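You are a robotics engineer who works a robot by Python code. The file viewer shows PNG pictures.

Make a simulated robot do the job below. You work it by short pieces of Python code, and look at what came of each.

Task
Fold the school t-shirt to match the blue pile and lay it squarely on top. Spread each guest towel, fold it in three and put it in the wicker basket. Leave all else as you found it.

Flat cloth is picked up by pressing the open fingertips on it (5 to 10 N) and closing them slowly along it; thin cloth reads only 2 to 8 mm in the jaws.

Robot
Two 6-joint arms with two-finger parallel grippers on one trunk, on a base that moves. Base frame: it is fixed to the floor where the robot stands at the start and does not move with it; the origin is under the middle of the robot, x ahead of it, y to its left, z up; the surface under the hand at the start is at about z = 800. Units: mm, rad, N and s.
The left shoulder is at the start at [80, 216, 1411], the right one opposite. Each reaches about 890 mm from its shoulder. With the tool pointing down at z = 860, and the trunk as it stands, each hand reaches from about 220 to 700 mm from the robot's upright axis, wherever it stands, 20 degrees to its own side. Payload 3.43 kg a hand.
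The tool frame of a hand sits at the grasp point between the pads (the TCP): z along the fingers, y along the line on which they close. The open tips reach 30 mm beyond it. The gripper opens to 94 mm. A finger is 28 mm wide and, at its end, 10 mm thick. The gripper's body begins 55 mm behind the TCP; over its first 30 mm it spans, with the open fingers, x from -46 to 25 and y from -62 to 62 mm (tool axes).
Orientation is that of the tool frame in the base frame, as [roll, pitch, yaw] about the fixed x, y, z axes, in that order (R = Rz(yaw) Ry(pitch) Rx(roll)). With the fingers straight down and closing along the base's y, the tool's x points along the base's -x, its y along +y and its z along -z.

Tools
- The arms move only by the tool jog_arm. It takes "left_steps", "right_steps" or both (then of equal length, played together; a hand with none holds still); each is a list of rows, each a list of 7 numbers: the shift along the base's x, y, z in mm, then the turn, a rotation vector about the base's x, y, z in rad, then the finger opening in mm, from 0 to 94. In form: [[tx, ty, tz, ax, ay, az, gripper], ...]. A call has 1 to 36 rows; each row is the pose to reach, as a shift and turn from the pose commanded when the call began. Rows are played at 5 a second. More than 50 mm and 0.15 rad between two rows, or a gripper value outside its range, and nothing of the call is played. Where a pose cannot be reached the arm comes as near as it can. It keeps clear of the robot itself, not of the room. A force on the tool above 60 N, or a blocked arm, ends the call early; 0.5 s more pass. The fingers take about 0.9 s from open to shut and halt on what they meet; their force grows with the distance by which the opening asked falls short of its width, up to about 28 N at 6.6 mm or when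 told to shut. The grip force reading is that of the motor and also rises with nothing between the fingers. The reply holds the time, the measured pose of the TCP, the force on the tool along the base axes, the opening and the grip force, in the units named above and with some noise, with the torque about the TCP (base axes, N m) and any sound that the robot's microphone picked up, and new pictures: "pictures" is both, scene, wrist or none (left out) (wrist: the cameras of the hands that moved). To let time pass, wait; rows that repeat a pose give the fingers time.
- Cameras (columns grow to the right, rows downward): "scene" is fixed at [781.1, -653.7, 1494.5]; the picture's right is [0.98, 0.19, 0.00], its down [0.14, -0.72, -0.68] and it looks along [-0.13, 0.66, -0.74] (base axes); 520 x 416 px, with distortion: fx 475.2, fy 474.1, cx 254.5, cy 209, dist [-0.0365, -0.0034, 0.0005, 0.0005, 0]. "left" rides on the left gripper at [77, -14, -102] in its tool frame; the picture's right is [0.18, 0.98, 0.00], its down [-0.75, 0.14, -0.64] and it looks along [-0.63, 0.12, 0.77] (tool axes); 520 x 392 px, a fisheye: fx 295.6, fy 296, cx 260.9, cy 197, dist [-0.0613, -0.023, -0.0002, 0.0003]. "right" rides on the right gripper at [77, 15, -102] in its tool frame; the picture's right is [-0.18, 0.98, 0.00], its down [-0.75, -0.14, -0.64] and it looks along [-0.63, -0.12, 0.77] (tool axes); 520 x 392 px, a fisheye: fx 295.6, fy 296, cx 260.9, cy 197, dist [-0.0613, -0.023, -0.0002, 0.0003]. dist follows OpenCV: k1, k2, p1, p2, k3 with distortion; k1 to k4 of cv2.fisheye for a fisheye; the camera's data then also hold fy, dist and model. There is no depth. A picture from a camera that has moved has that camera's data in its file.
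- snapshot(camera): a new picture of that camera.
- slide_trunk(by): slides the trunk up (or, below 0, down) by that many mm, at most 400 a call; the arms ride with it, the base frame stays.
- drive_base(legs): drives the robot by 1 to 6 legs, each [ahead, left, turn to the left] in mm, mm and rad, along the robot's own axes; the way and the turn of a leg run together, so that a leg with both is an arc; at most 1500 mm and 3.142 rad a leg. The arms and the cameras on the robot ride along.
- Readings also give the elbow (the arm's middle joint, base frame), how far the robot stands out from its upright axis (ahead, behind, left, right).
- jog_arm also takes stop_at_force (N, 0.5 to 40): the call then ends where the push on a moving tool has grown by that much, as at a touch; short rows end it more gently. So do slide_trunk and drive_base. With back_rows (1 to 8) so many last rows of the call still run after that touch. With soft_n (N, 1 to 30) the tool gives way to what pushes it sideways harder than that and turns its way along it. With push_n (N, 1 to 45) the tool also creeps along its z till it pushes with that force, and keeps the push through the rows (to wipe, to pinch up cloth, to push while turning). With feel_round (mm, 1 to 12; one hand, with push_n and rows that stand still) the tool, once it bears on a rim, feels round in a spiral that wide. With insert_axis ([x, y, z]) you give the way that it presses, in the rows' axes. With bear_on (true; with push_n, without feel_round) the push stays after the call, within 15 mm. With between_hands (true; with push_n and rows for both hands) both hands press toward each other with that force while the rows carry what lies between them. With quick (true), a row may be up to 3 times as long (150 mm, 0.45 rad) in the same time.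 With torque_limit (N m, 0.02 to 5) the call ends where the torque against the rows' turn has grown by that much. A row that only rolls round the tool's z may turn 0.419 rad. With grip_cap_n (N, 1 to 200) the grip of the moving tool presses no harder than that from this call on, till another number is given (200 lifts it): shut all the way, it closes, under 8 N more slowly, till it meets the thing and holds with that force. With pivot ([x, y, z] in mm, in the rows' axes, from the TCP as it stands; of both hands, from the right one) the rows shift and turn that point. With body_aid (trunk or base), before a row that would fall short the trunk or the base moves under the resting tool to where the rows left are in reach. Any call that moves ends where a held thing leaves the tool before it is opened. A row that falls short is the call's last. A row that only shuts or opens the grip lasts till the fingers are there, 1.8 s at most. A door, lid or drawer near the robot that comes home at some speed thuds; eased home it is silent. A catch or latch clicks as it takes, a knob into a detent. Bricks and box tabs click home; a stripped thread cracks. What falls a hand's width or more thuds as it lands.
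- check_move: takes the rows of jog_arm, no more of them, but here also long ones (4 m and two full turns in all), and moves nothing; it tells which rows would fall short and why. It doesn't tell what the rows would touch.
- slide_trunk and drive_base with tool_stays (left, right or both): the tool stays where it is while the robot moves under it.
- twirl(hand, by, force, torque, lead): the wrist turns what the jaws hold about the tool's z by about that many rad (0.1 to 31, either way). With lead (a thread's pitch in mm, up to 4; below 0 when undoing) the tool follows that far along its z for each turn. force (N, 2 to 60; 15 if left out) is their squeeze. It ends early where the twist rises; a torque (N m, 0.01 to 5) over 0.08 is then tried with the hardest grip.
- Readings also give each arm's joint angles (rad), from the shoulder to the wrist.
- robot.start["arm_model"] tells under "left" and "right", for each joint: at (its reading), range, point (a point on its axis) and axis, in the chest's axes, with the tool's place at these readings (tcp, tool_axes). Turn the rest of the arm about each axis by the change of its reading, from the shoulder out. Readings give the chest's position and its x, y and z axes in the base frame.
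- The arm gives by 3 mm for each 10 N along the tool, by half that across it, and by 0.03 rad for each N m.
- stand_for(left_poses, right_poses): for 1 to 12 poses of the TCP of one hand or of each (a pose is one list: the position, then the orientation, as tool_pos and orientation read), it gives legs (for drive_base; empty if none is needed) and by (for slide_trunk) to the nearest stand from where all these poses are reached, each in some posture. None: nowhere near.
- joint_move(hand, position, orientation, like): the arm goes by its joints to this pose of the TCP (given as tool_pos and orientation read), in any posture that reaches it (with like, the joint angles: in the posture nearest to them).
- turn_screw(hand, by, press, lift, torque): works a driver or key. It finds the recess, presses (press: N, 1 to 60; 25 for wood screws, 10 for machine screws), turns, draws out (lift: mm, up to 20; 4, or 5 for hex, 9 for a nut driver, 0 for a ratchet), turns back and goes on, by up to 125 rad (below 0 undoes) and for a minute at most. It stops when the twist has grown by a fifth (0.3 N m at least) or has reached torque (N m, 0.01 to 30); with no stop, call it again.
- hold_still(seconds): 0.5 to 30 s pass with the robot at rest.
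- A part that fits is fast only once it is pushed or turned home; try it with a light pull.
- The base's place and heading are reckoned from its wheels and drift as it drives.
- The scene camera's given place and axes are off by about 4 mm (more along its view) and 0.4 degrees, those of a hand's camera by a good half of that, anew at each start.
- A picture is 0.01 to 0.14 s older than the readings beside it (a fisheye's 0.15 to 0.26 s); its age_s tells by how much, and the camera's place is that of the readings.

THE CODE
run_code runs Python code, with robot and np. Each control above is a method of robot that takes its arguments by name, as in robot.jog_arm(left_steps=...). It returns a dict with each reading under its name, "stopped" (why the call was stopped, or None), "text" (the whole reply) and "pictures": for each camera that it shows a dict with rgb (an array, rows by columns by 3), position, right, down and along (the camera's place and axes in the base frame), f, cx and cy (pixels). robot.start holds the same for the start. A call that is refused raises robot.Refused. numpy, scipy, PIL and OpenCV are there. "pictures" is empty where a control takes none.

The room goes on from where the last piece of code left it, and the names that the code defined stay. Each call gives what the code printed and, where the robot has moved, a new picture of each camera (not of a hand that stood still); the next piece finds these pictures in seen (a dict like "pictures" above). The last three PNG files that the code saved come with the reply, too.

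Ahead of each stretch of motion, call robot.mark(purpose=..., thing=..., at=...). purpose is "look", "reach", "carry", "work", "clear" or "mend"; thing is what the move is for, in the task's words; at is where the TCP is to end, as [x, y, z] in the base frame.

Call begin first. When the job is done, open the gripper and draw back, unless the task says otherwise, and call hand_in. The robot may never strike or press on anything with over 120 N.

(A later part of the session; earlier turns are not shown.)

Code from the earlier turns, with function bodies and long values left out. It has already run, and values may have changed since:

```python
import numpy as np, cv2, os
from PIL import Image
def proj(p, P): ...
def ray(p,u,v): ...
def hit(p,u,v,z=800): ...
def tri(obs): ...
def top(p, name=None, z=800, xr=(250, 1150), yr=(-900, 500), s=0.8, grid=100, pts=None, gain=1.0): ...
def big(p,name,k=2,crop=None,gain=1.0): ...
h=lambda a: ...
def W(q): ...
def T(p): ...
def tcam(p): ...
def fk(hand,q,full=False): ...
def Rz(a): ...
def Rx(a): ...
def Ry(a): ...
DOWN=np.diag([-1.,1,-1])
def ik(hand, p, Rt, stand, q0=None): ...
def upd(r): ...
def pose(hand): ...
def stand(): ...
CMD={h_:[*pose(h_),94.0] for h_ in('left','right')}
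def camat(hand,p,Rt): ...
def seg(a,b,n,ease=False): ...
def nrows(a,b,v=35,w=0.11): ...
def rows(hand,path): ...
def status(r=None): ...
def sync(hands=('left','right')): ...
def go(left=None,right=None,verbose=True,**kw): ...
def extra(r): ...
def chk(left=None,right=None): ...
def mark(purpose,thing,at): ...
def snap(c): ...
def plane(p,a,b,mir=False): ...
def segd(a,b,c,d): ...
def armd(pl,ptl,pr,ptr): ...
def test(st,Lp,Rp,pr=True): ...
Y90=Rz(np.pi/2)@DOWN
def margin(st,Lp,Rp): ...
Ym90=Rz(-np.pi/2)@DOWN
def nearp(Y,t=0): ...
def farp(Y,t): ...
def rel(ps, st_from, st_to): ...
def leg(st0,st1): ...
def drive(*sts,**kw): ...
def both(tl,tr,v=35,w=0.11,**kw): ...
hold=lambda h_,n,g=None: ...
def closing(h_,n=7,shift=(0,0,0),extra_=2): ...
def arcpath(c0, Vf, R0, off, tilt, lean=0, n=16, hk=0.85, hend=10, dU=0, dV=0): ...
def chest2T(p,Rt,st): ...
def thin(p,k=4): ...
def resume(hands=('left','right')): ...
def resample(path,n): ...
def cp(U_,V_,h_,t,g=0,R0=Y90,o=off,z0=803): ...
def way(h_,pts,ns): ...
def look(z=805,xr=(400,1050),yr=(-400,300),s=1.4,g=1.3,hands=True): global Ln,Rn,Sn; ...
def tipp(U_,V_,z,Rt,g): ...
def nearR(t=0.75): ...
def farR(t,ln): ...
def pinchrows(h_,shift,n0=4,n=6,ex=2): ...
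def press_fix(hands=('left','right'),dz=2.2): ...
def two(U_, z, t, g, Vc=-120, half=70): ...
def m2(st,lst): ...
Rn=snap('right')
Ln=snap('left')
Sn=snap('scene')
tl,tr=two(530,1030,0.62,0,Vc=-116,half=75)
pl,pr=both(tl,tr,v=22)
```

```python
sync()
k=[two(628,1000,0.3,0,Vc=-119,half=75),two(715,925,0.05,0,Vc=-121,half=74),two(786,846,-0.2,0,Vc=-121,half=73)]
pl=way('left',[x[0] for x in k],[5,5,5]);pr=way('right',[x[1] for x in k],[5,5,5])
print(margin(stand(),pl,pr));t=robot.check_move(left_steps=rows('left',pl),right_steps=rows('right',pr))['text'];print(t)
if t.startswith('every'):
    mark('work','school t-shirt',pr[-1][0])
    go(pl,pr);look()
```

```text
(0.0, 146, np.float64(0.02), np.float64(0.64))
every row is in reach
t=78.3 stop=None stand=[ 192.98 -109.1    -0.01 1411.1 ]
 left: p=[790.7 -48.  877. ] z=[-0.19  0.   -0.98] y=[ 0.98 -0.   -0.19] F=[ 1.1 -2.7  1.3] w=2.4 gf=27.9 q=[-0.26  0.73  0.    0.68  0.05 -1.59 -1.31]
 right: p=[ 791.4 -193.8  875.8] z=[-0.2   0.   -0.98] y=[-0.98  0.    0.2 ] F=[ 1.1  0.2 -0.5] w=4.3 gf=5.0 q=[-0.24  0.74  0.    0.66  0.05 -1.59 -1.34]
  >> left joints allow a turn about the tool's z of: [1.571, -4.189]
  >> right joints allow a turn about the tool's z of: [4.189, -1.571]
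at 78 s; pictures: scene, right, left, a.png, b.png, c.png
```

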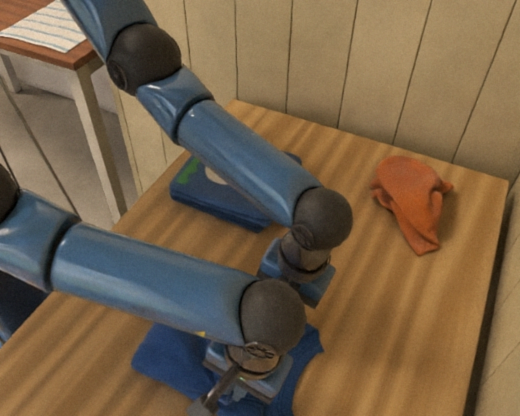

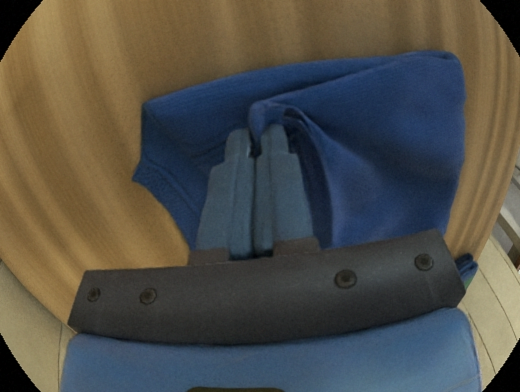

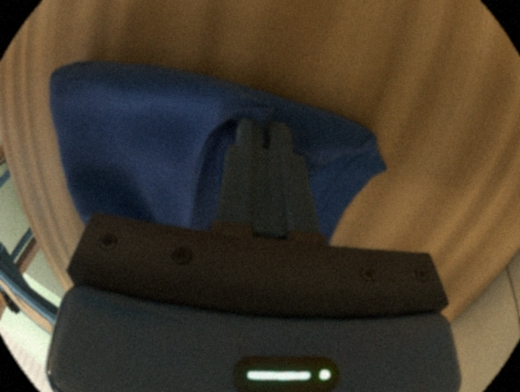

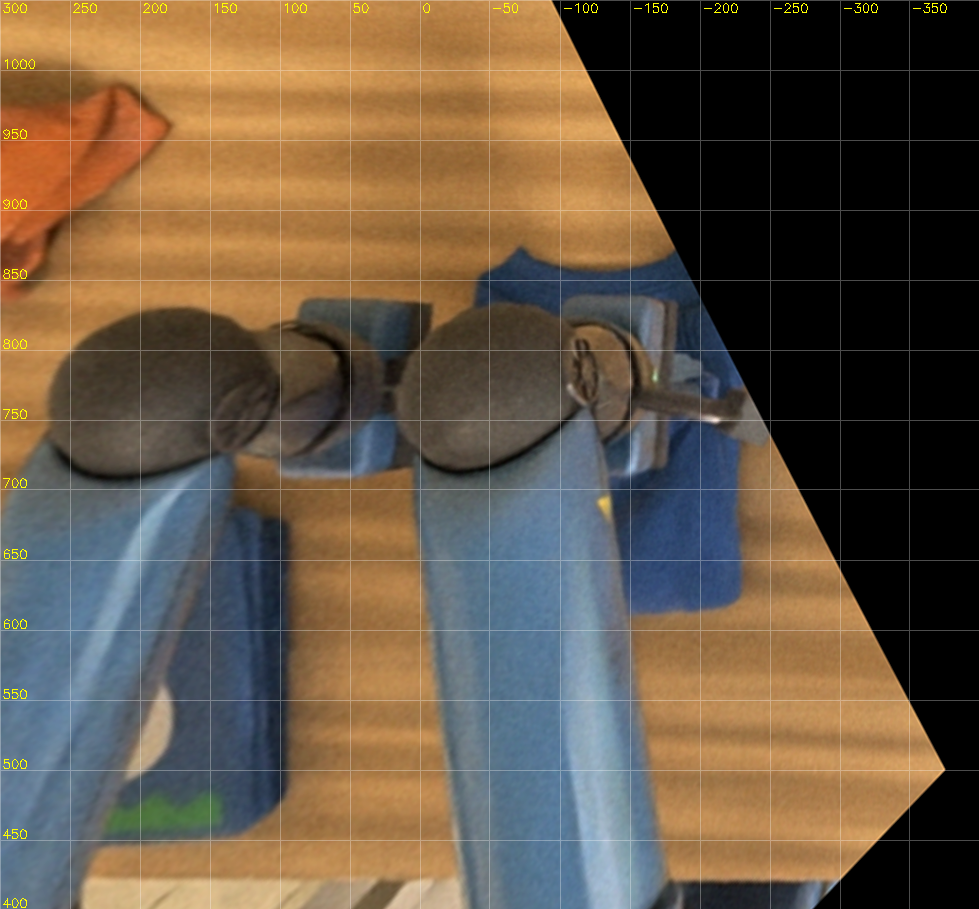

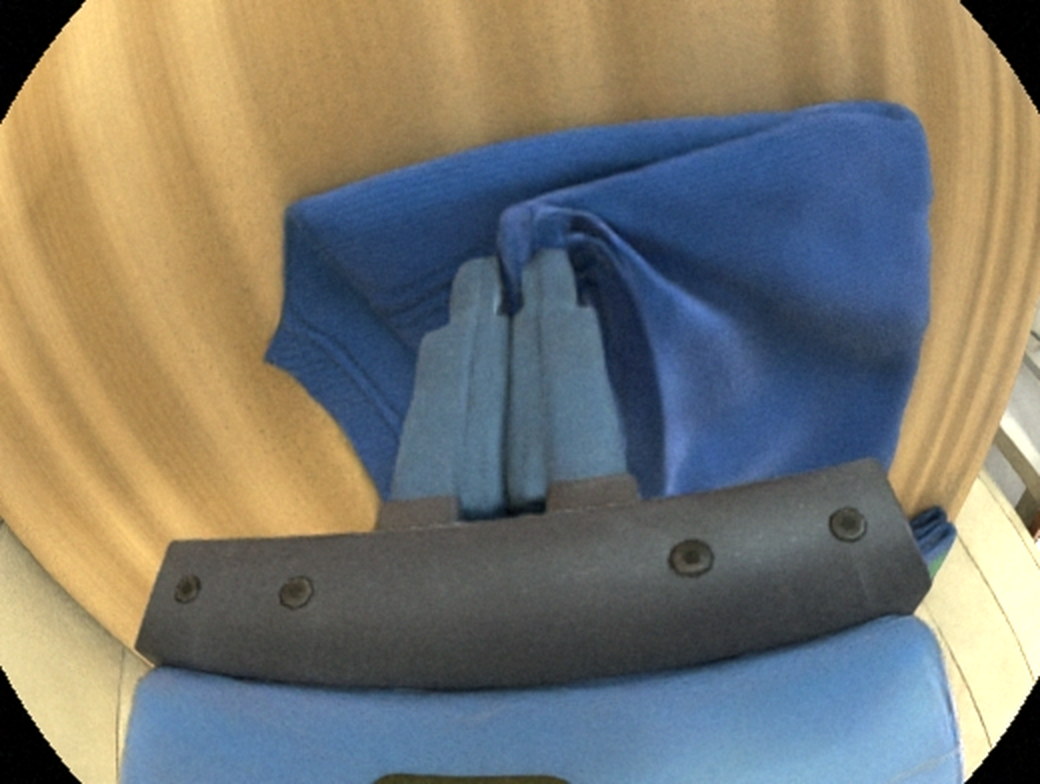

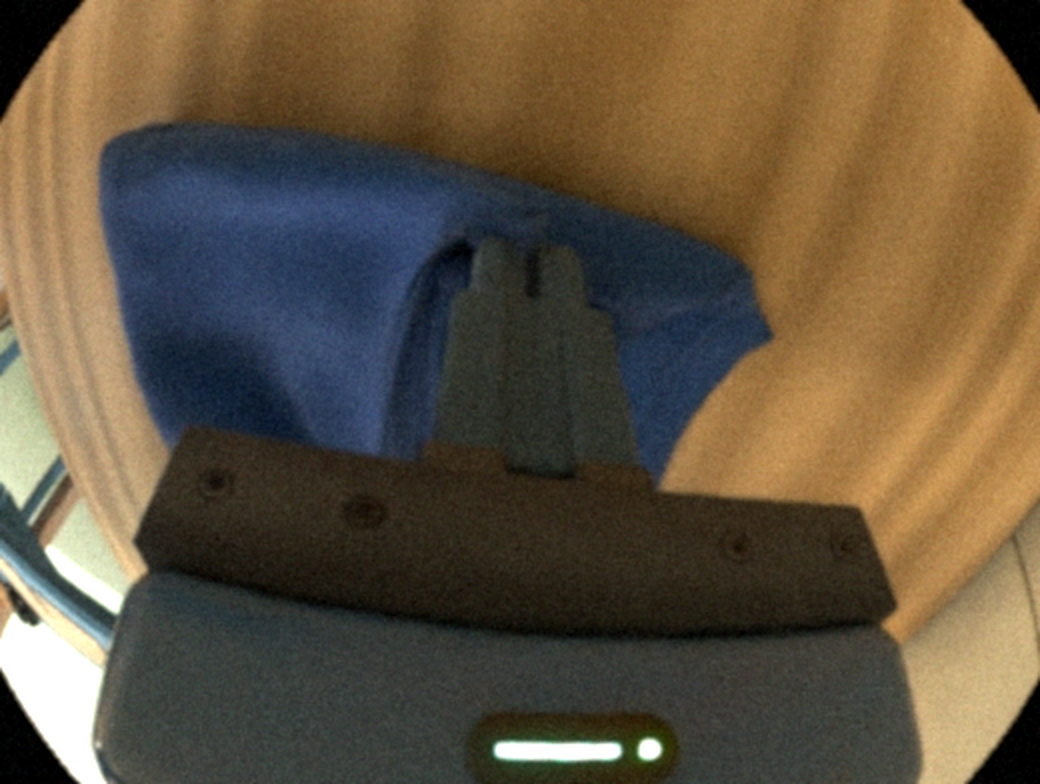

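```python
k=[two(795,843,-0.17,0,Vc=-121,half=73),two(800,845,-0.15,22,Vc=-121,half=73),two(858,852,0.14,24,Vc=-121,half=73),two(835,925,0.2,30,Vc=-121,half=110)]
ns=[1,3,4,4]
pl=way('left',[x[0] for x in k],ns);pr=way('right',[x[1] for x in k],ns)
print(margin(stand(),pl,pr));t=robot.check_move(left_steps=rows('left',pl),right_steps=rows('right',pr))['text'];print(t)
if t.startswith('every'):
    mark('clear','school t-shirt',pr[-1][0])
    go(pl,pr);look()
```

```text
(0.0, 146, np.float64(0.38), np.float64(0.6))
every row is in reach
t=84.5 stop=None stand=[ 193.1  -109.17   -0.01 1411.1 ]
 left: p=[827.9 -10.2 954.7] z=[ 0.2  -0.   -0.98] y=[ 0.98 -0.    0.2 ] F=[2.6 1.  1.5] w=30.4 gf=0.1 q=[-0.21  0.51  0.    1.32 -0.04 -1.62 -1.36]
 right: p=[ 828.6 -231.4  953.9] z=[ 0.2   0.   -0.98] y=[-0.98  0.   -0.2 ] F=[ 0.4 -0.4  1.2] w=30.4 gf=0.2 q=[-0.19  0.51  0.    1.32 -0.04 -1.62 -1.39]
  >> left joints allow a turn about the tool's z of: [1.571, -4.363]
  >> right joints allow a turn about the tool's z of: [4.363, -1.571]
at 85 s; pictures: scene, right, left, a.png, b.png, c.png
```

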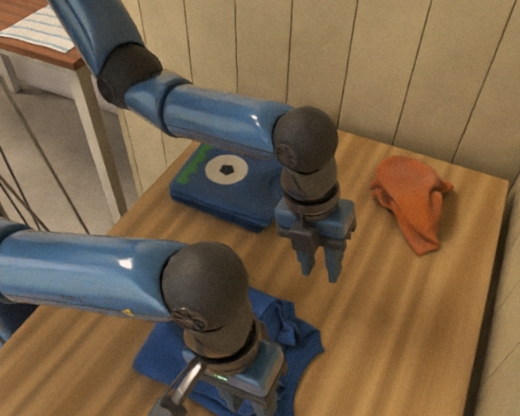

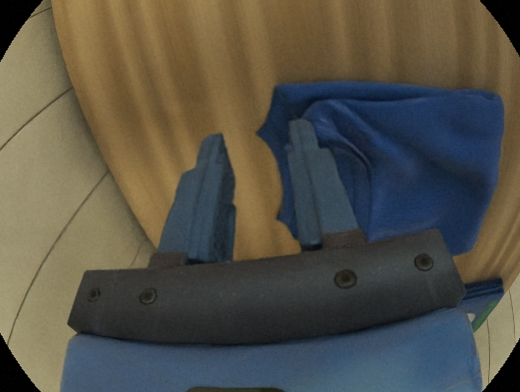

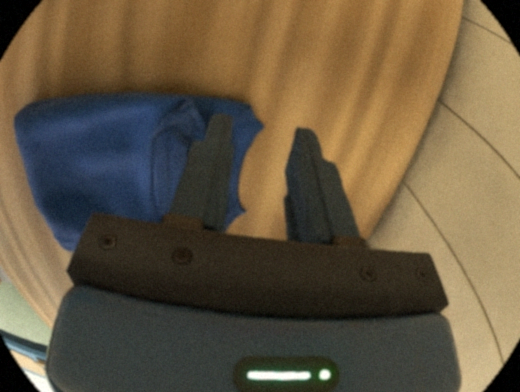

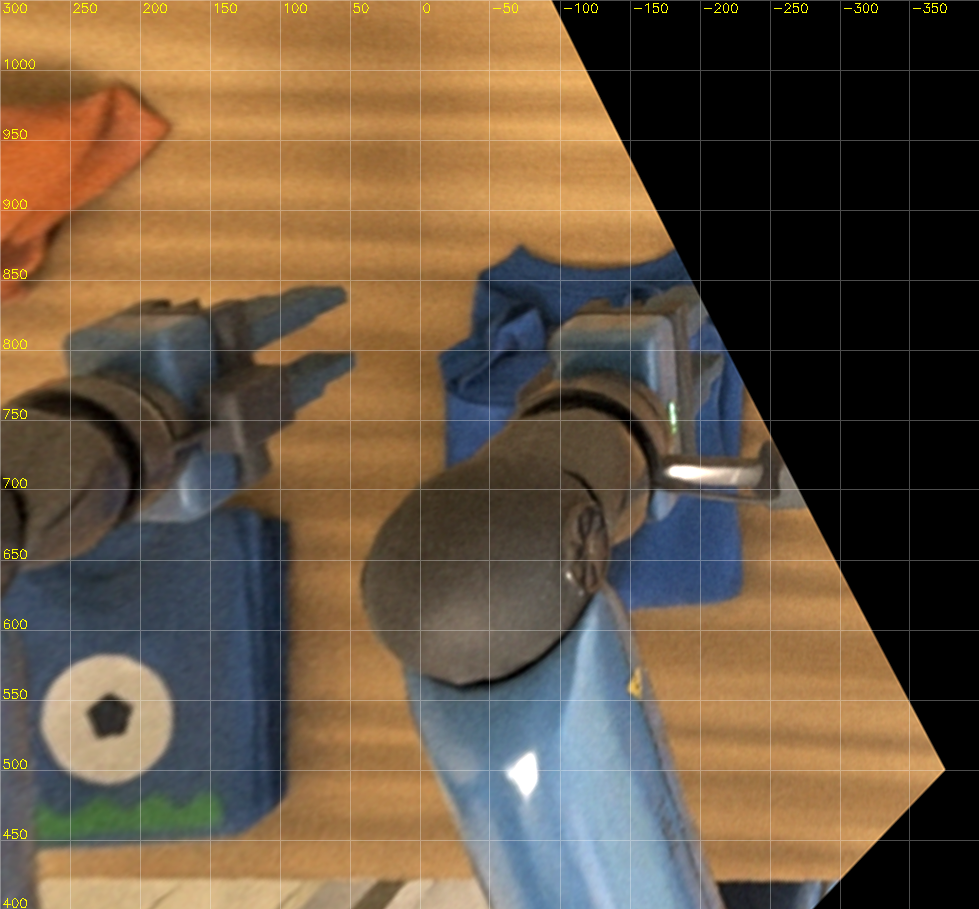

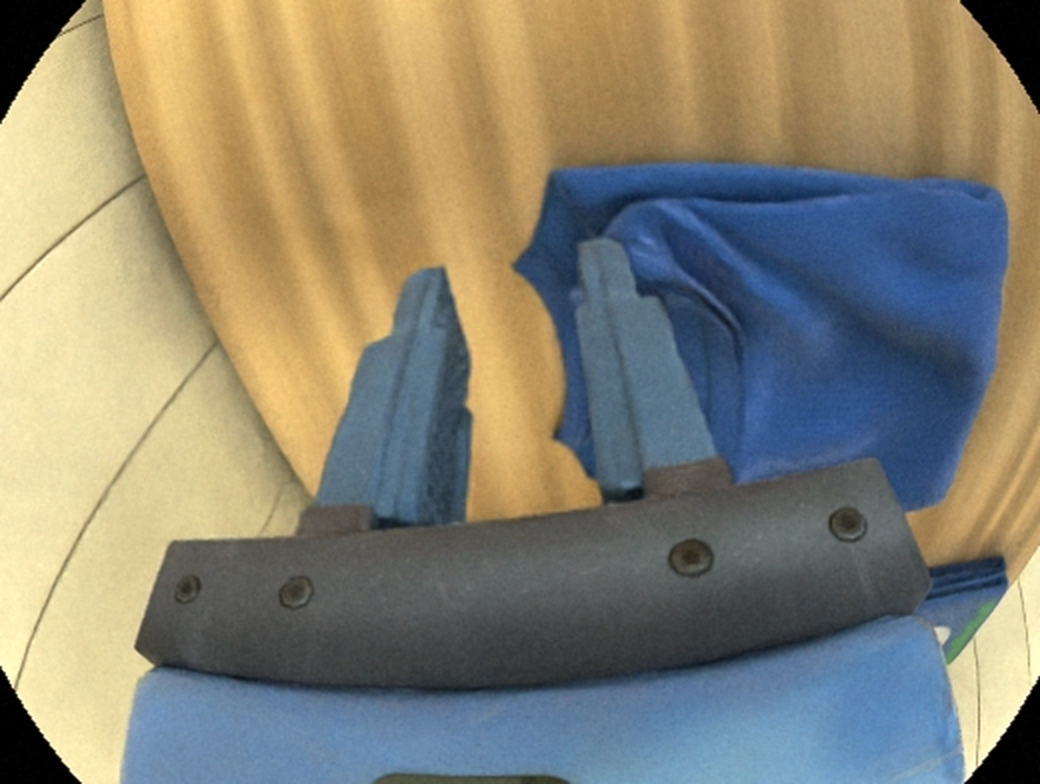

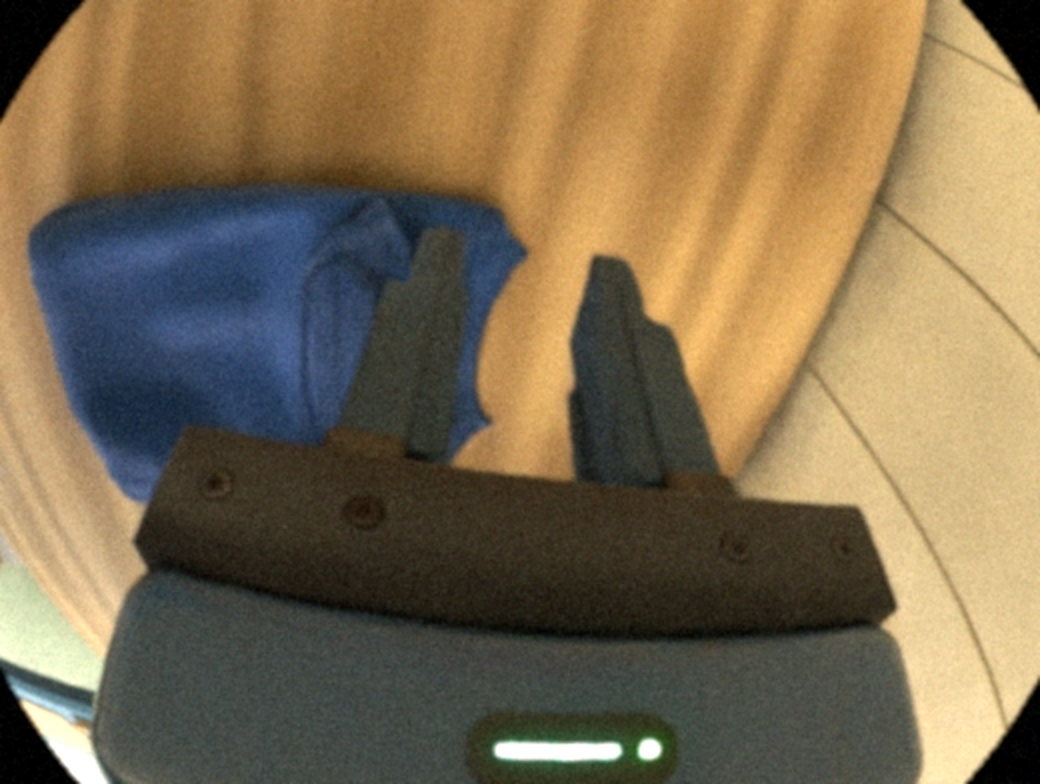

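```python
ims=[]
for z in(825,840):
    row=[]
    for c in(Ln,Rn,Sn):
        top(c,'t.png',z=z,xr=(590,900),yr=(-260,10),s=1.6,grid=50,gain=1.7);row.append(np.array(Image.open('t.png')))
    ims.append(np.hstack(row))
Image.fromarray(np.vstack(ims)).save('a.png');os.remove('t.png')
big(Sn,'b.png',7,(220,270,340,390),2.0)
print(Ln['position'],Rn['position'])
```

```text
[ 793.17841038   66.3793591  1052.7       ] [ 793.82420306 -308.22080501 1050.3       ]
at 85 s; pictures: a.png, b.png
```

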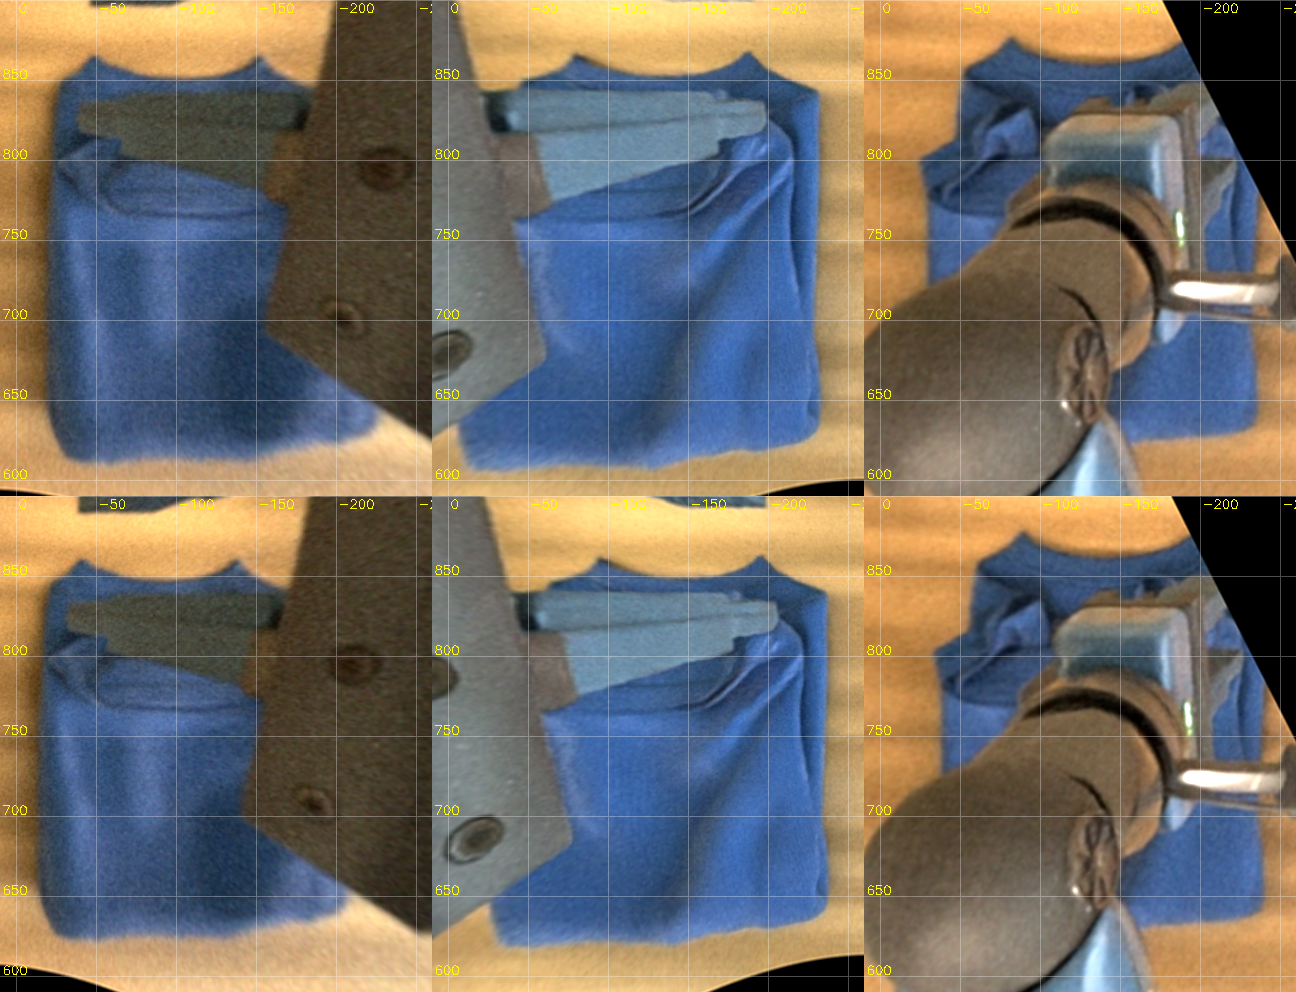

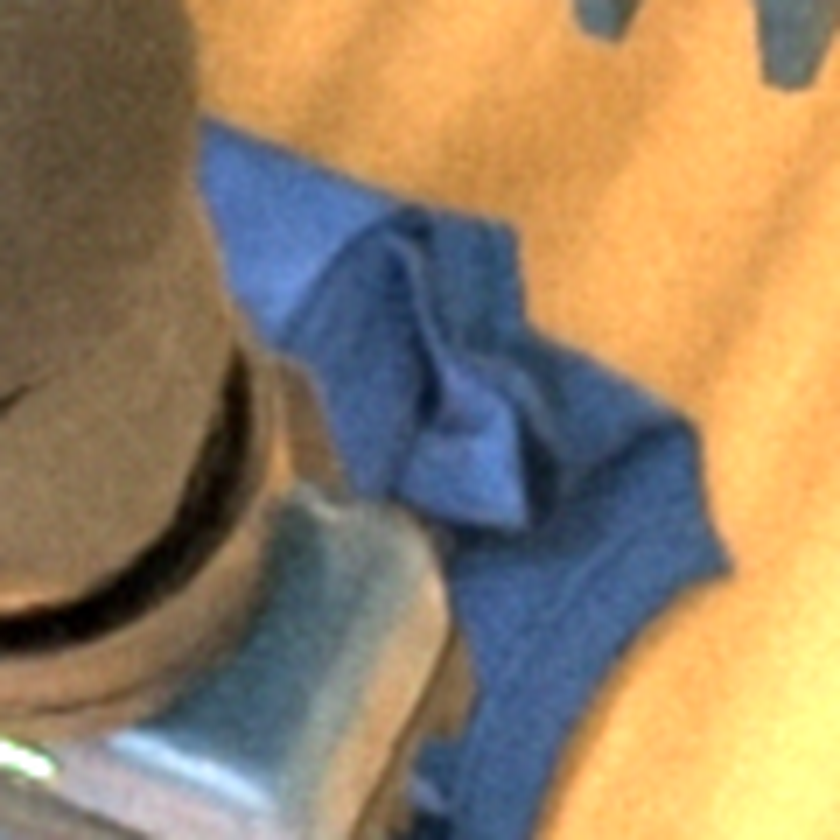

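```python
Rs=Ry(-0.25)@DOWN
pts=[tipp(728,-122,885,Rs,72),tipp(732,-122,832,Rs,72),tipp(760,-122,828,Rs,72),tipp(866,-122,828,Rs,72),tipp(840,-135,900,Rs,80)]
pr=way('right',pts,[14,3,1,6,3])
tl=[np.array([740,95,950.]),Ry(-0.1)@Ym90,38]
pl=way('left',[tl,tl],[7,len(pr)-7])
print(margin(stand(),pl,pr));t=robot.check_move(left_steps=rows('left',pl),right_steps=rows('right',pr))['text'];print(t)
if t.startswith('every'):
    mark('work','school t-shirt',pr[-4][0])
    go(pl,pr);look()
```

```text
(0.0, 217, np.float64(0.16), np.float64(0.53))
every row is in reach
t=90.6 stop=None stand=[ 193.   -109.19   -0.01 1411.1 ]
 left: p=[739.3  95.7 950.5] z=[ 0.1  -0.   -0.99] y=[ 0.99 -0.    0.1 ] F=[ 1.6 -0.9  0.9] w=38.4 gf=0.0 q=[-0.01  0.28  0.    1.67 -0.   -1.84 -1.56]
 right: p=[ 832.7 -135.2  929.2] z=[ 0.25  0.   -0.97] y=[0.   1.   0.01] F=[ 0.6  1.  -1.3] w=80.4 gf=0.1 q=[-0.36  0.56  0.    1.13 -0.08 -1.46  0.36]
  >> left joints allow a turn about the tool's z of: [1.396, -4.538]
  >> right joints allow a turn about the tool's z of: [2.618, -3.316]
at 91 s; pictures: scene, right, left, a.png, b.png, c.png
```

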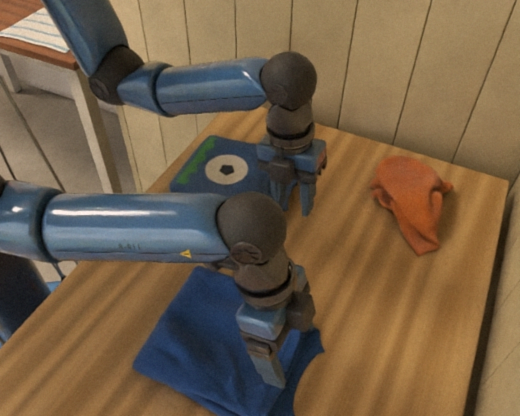

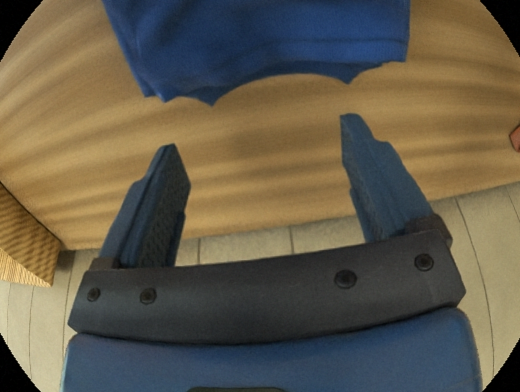

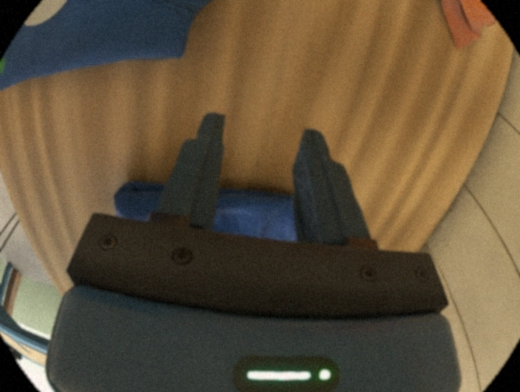

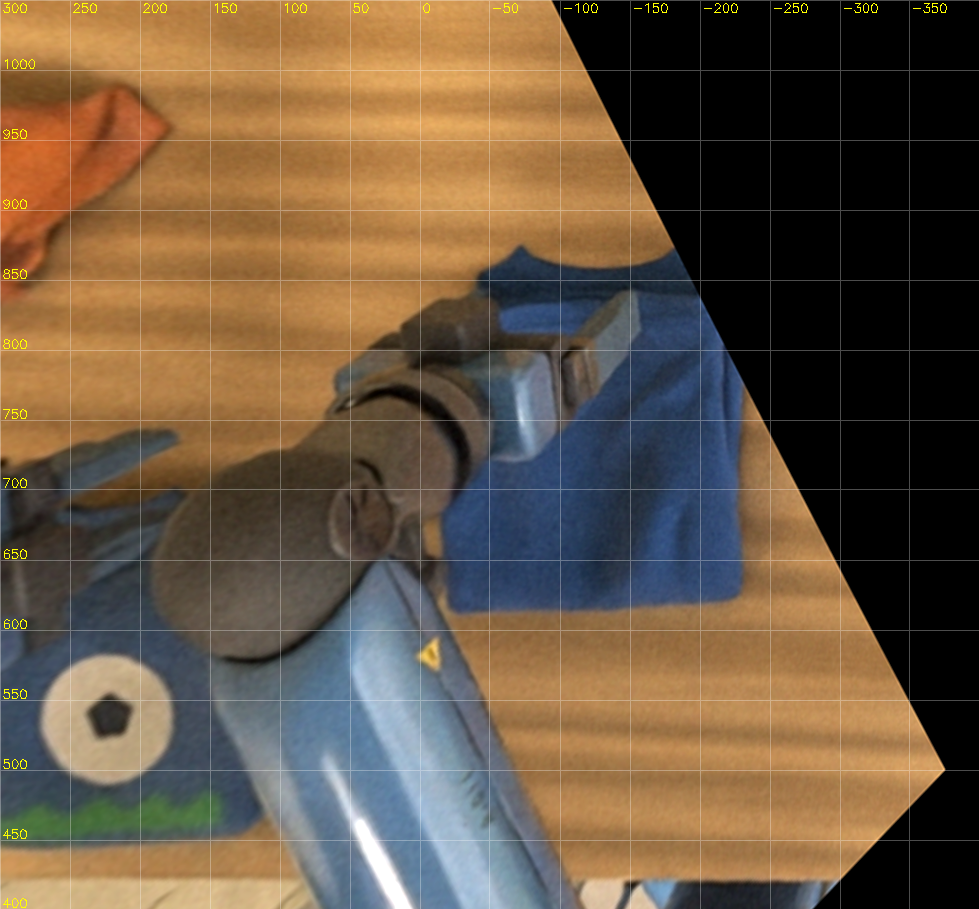

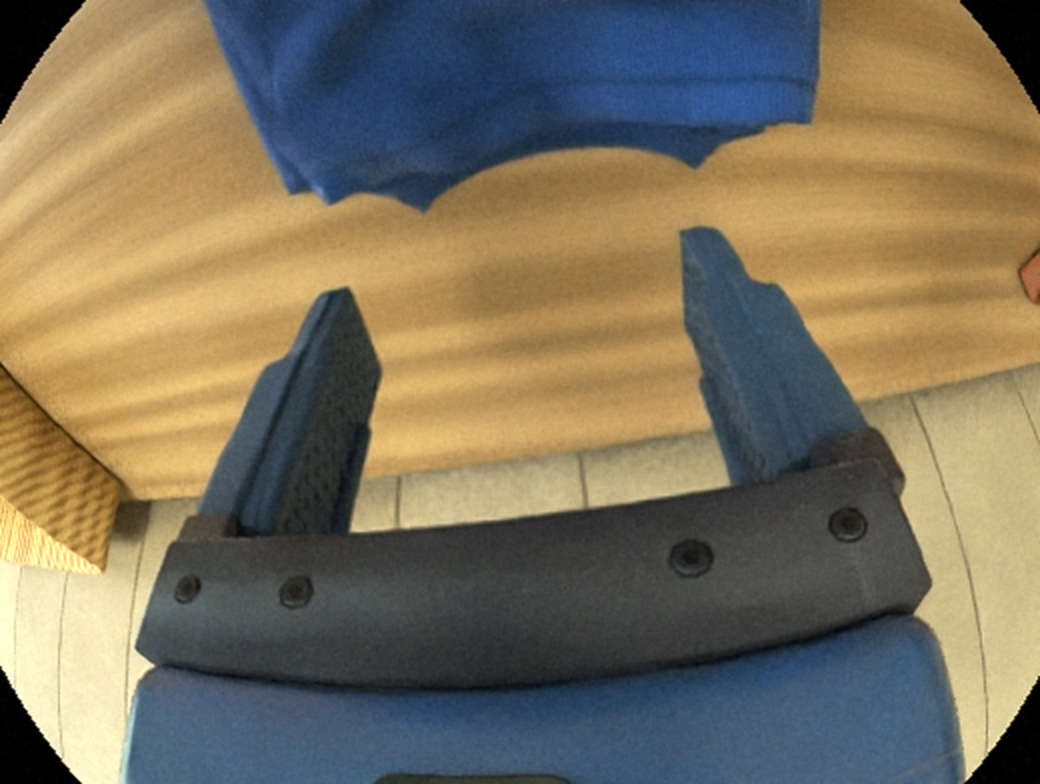

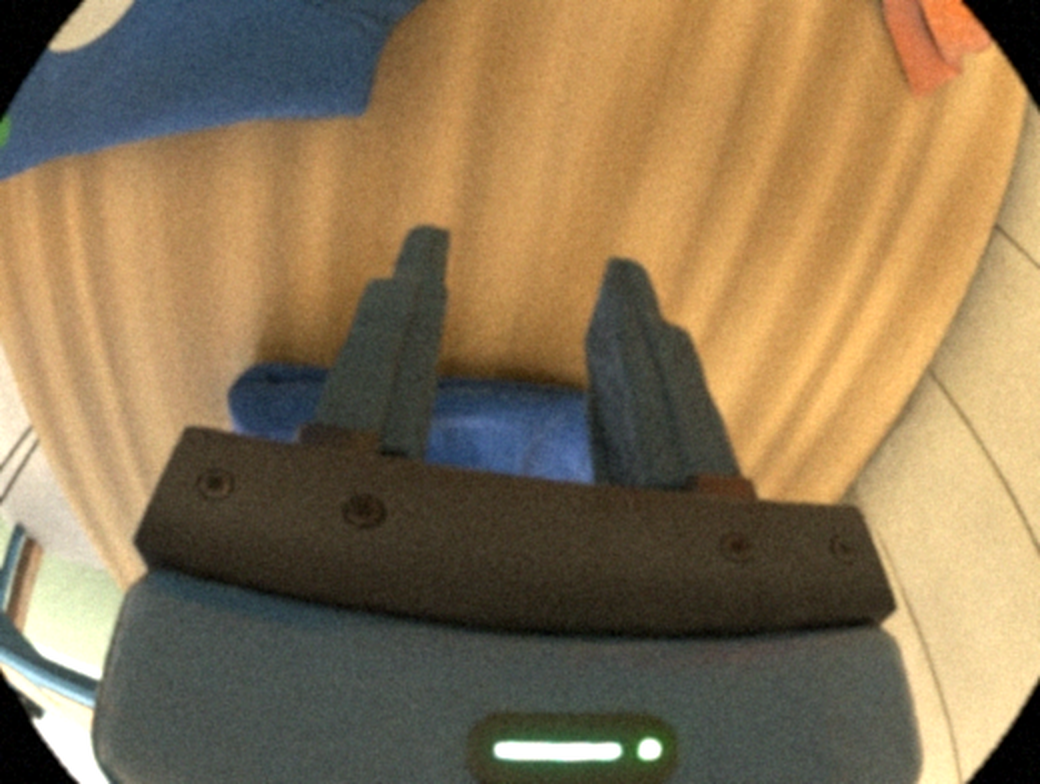

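```python
sync()
pts=[[np.array([742,-123,885.]),DOWN,94],[np.array([742,-123,850.]),DOWN,94]]
pr=way('right',pts,[4,3])
mark('reach','school t-shirt',pr[-1][0]);go(right=pr,verbose=False)
mark('work','school t-shirt',(730,-121,840))
c0=CMD['right'][0].copy()
pr=hold('right',6)+[[c0+np.array([-52,7,0])*a/np.pi,Rz(a)@DOWN,94] for a in np.linspace(0.12,0.6,5)]
go(right=pr,push_n=6)
look()
```

```text
t=95.1 stop=None stand=[ 193.   -109.19   -0.01 1411.1 ]
 left: p=[738.8  95.6 950.7] z=[ 0.1  -0.   -0.99] y=[ 0.99 -0.    0.1 ] F=[ 1.6 -1.1  1. ] w=38.4 gf=0.1 q=[-0.01  0.28  0.    1.67 -0.   -1.84 -1.56]
 right: p=[ 732.1 -121.6  842.1] z=[ 0. -0. -1.] y=[-0.56  0.83 -0.01] F=[0.2 0.7 5.3] w=94.0 gf=0.1 q=[-0.43  0.44  0.    1.07 -0.   -1.52 -0.17]
  >> right joints allow a turn about the tool's z of: [3.142, -2.793]
at 95 s; pictures: scene, right, a.png, b.png, c.png
```

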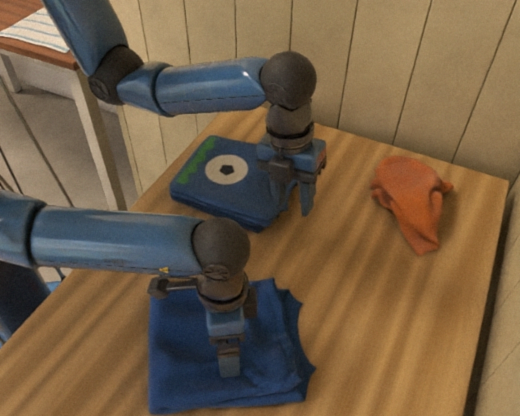

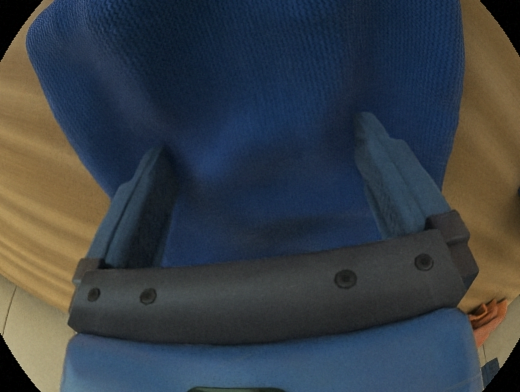

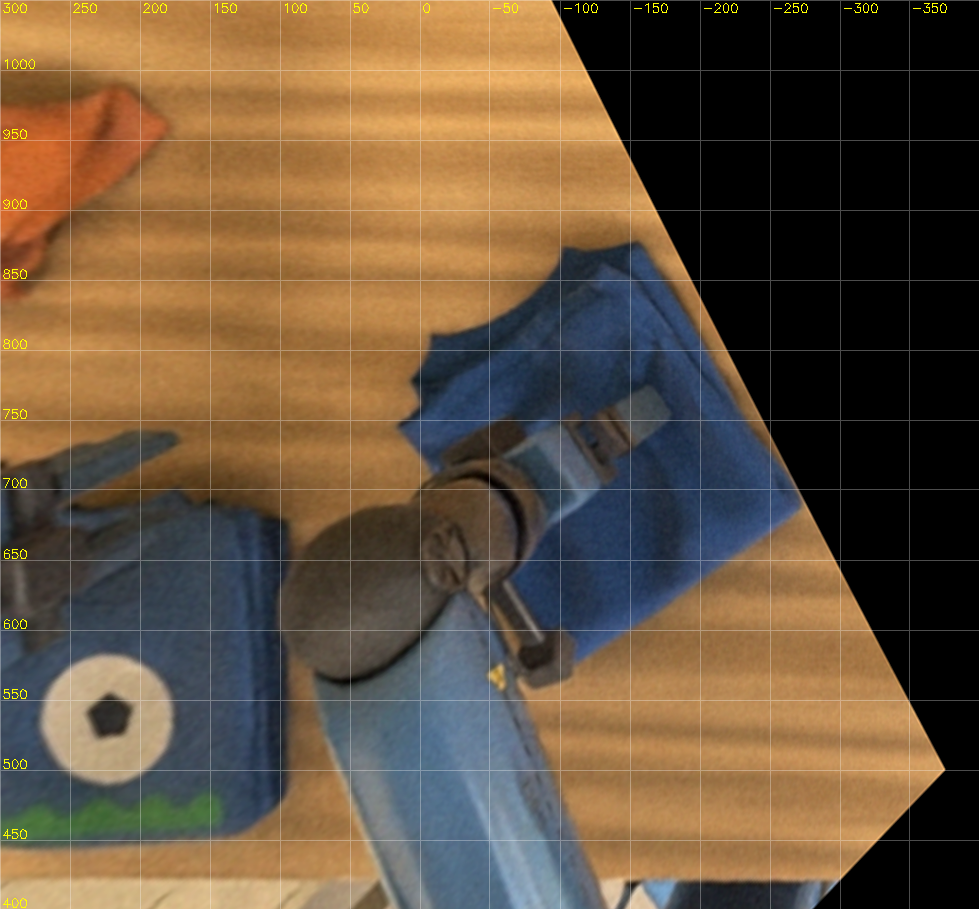

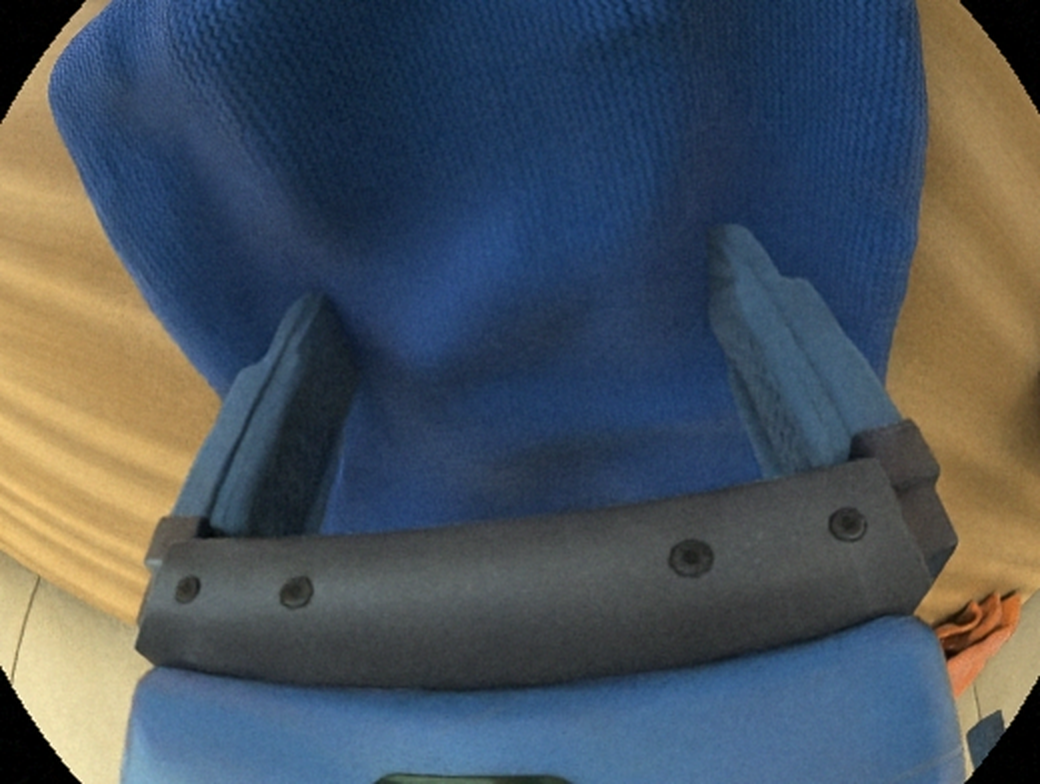

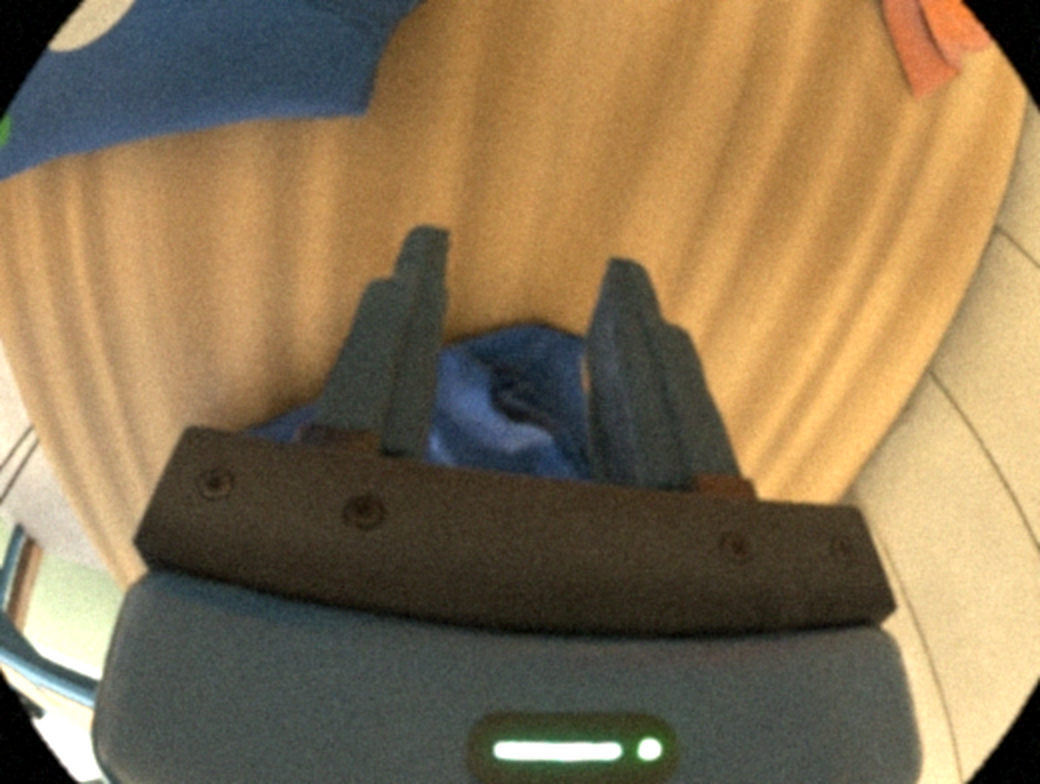

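```python
z0=CMD['right'][0][2]
pr=[[np.r_[(c0+np.array([-52,7,0])*min(a,np.pi)/np.pi)[:2],z0],Rz(a)@DOWN,94] for a in np.linspace(0.6,np.pi+0.03,20)[1:]]
print(robot.check_move(right_steps=rows('right',pr))['text'])
mark('work','school t-shirt',pr[-1][0])
go(right=pr,push_n=6)
press_fix(['right'])
pr=way('right',[[CMD['right'][0]+np.array([0,0,45.]),Rz(np.pi+0.03)@DOWN,94],[np.array([790,-185,915.]),Y90,60]],[3,13])
pl=way('left',[CMD['left'],[np.array([790,-45,915.]),Ym90,60]],[8,8])
print(margin(stand(),pl,pr));t=robot.check_move(left_steps=rows('left',pl),right_steps=rows('right',pr))['text'];print(t)
look()
```

```text
every row is in reach
t=99.6 stop=None stand=[ 193.   -109.19   -0.01 1411.1 ]
 left: p=[738.8  95.7 950.7] z=[ 0.1  -0.   -0.99] y=[ 0.99 -0.    0.1 ] F=[ 1.4 -1.   1. ] w=38.4 gf=0.0 q=[-0.01  0.28  0.    1.67 -0.   -1.84 -1.56]
 right: p=[ 689.8 -116.2  842. ] z=[ 0.  0. -1.] y=[ 0.03 -1.   -0.  ] F=[1.4 0.3 6.2] w=93.9 gf=0.1 q=[-0.47  0.32  0.    1.26  0.   -1.58 -2.7 ]
  >> right joints allow a turn about the tool's z of: [5.585, -0.175]
(98.5, 237, np.float64(0.17), np.float64(1.28))
every row is in reach
at 100 s; pictures: scene, right, a.png, b.png, c.png
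```

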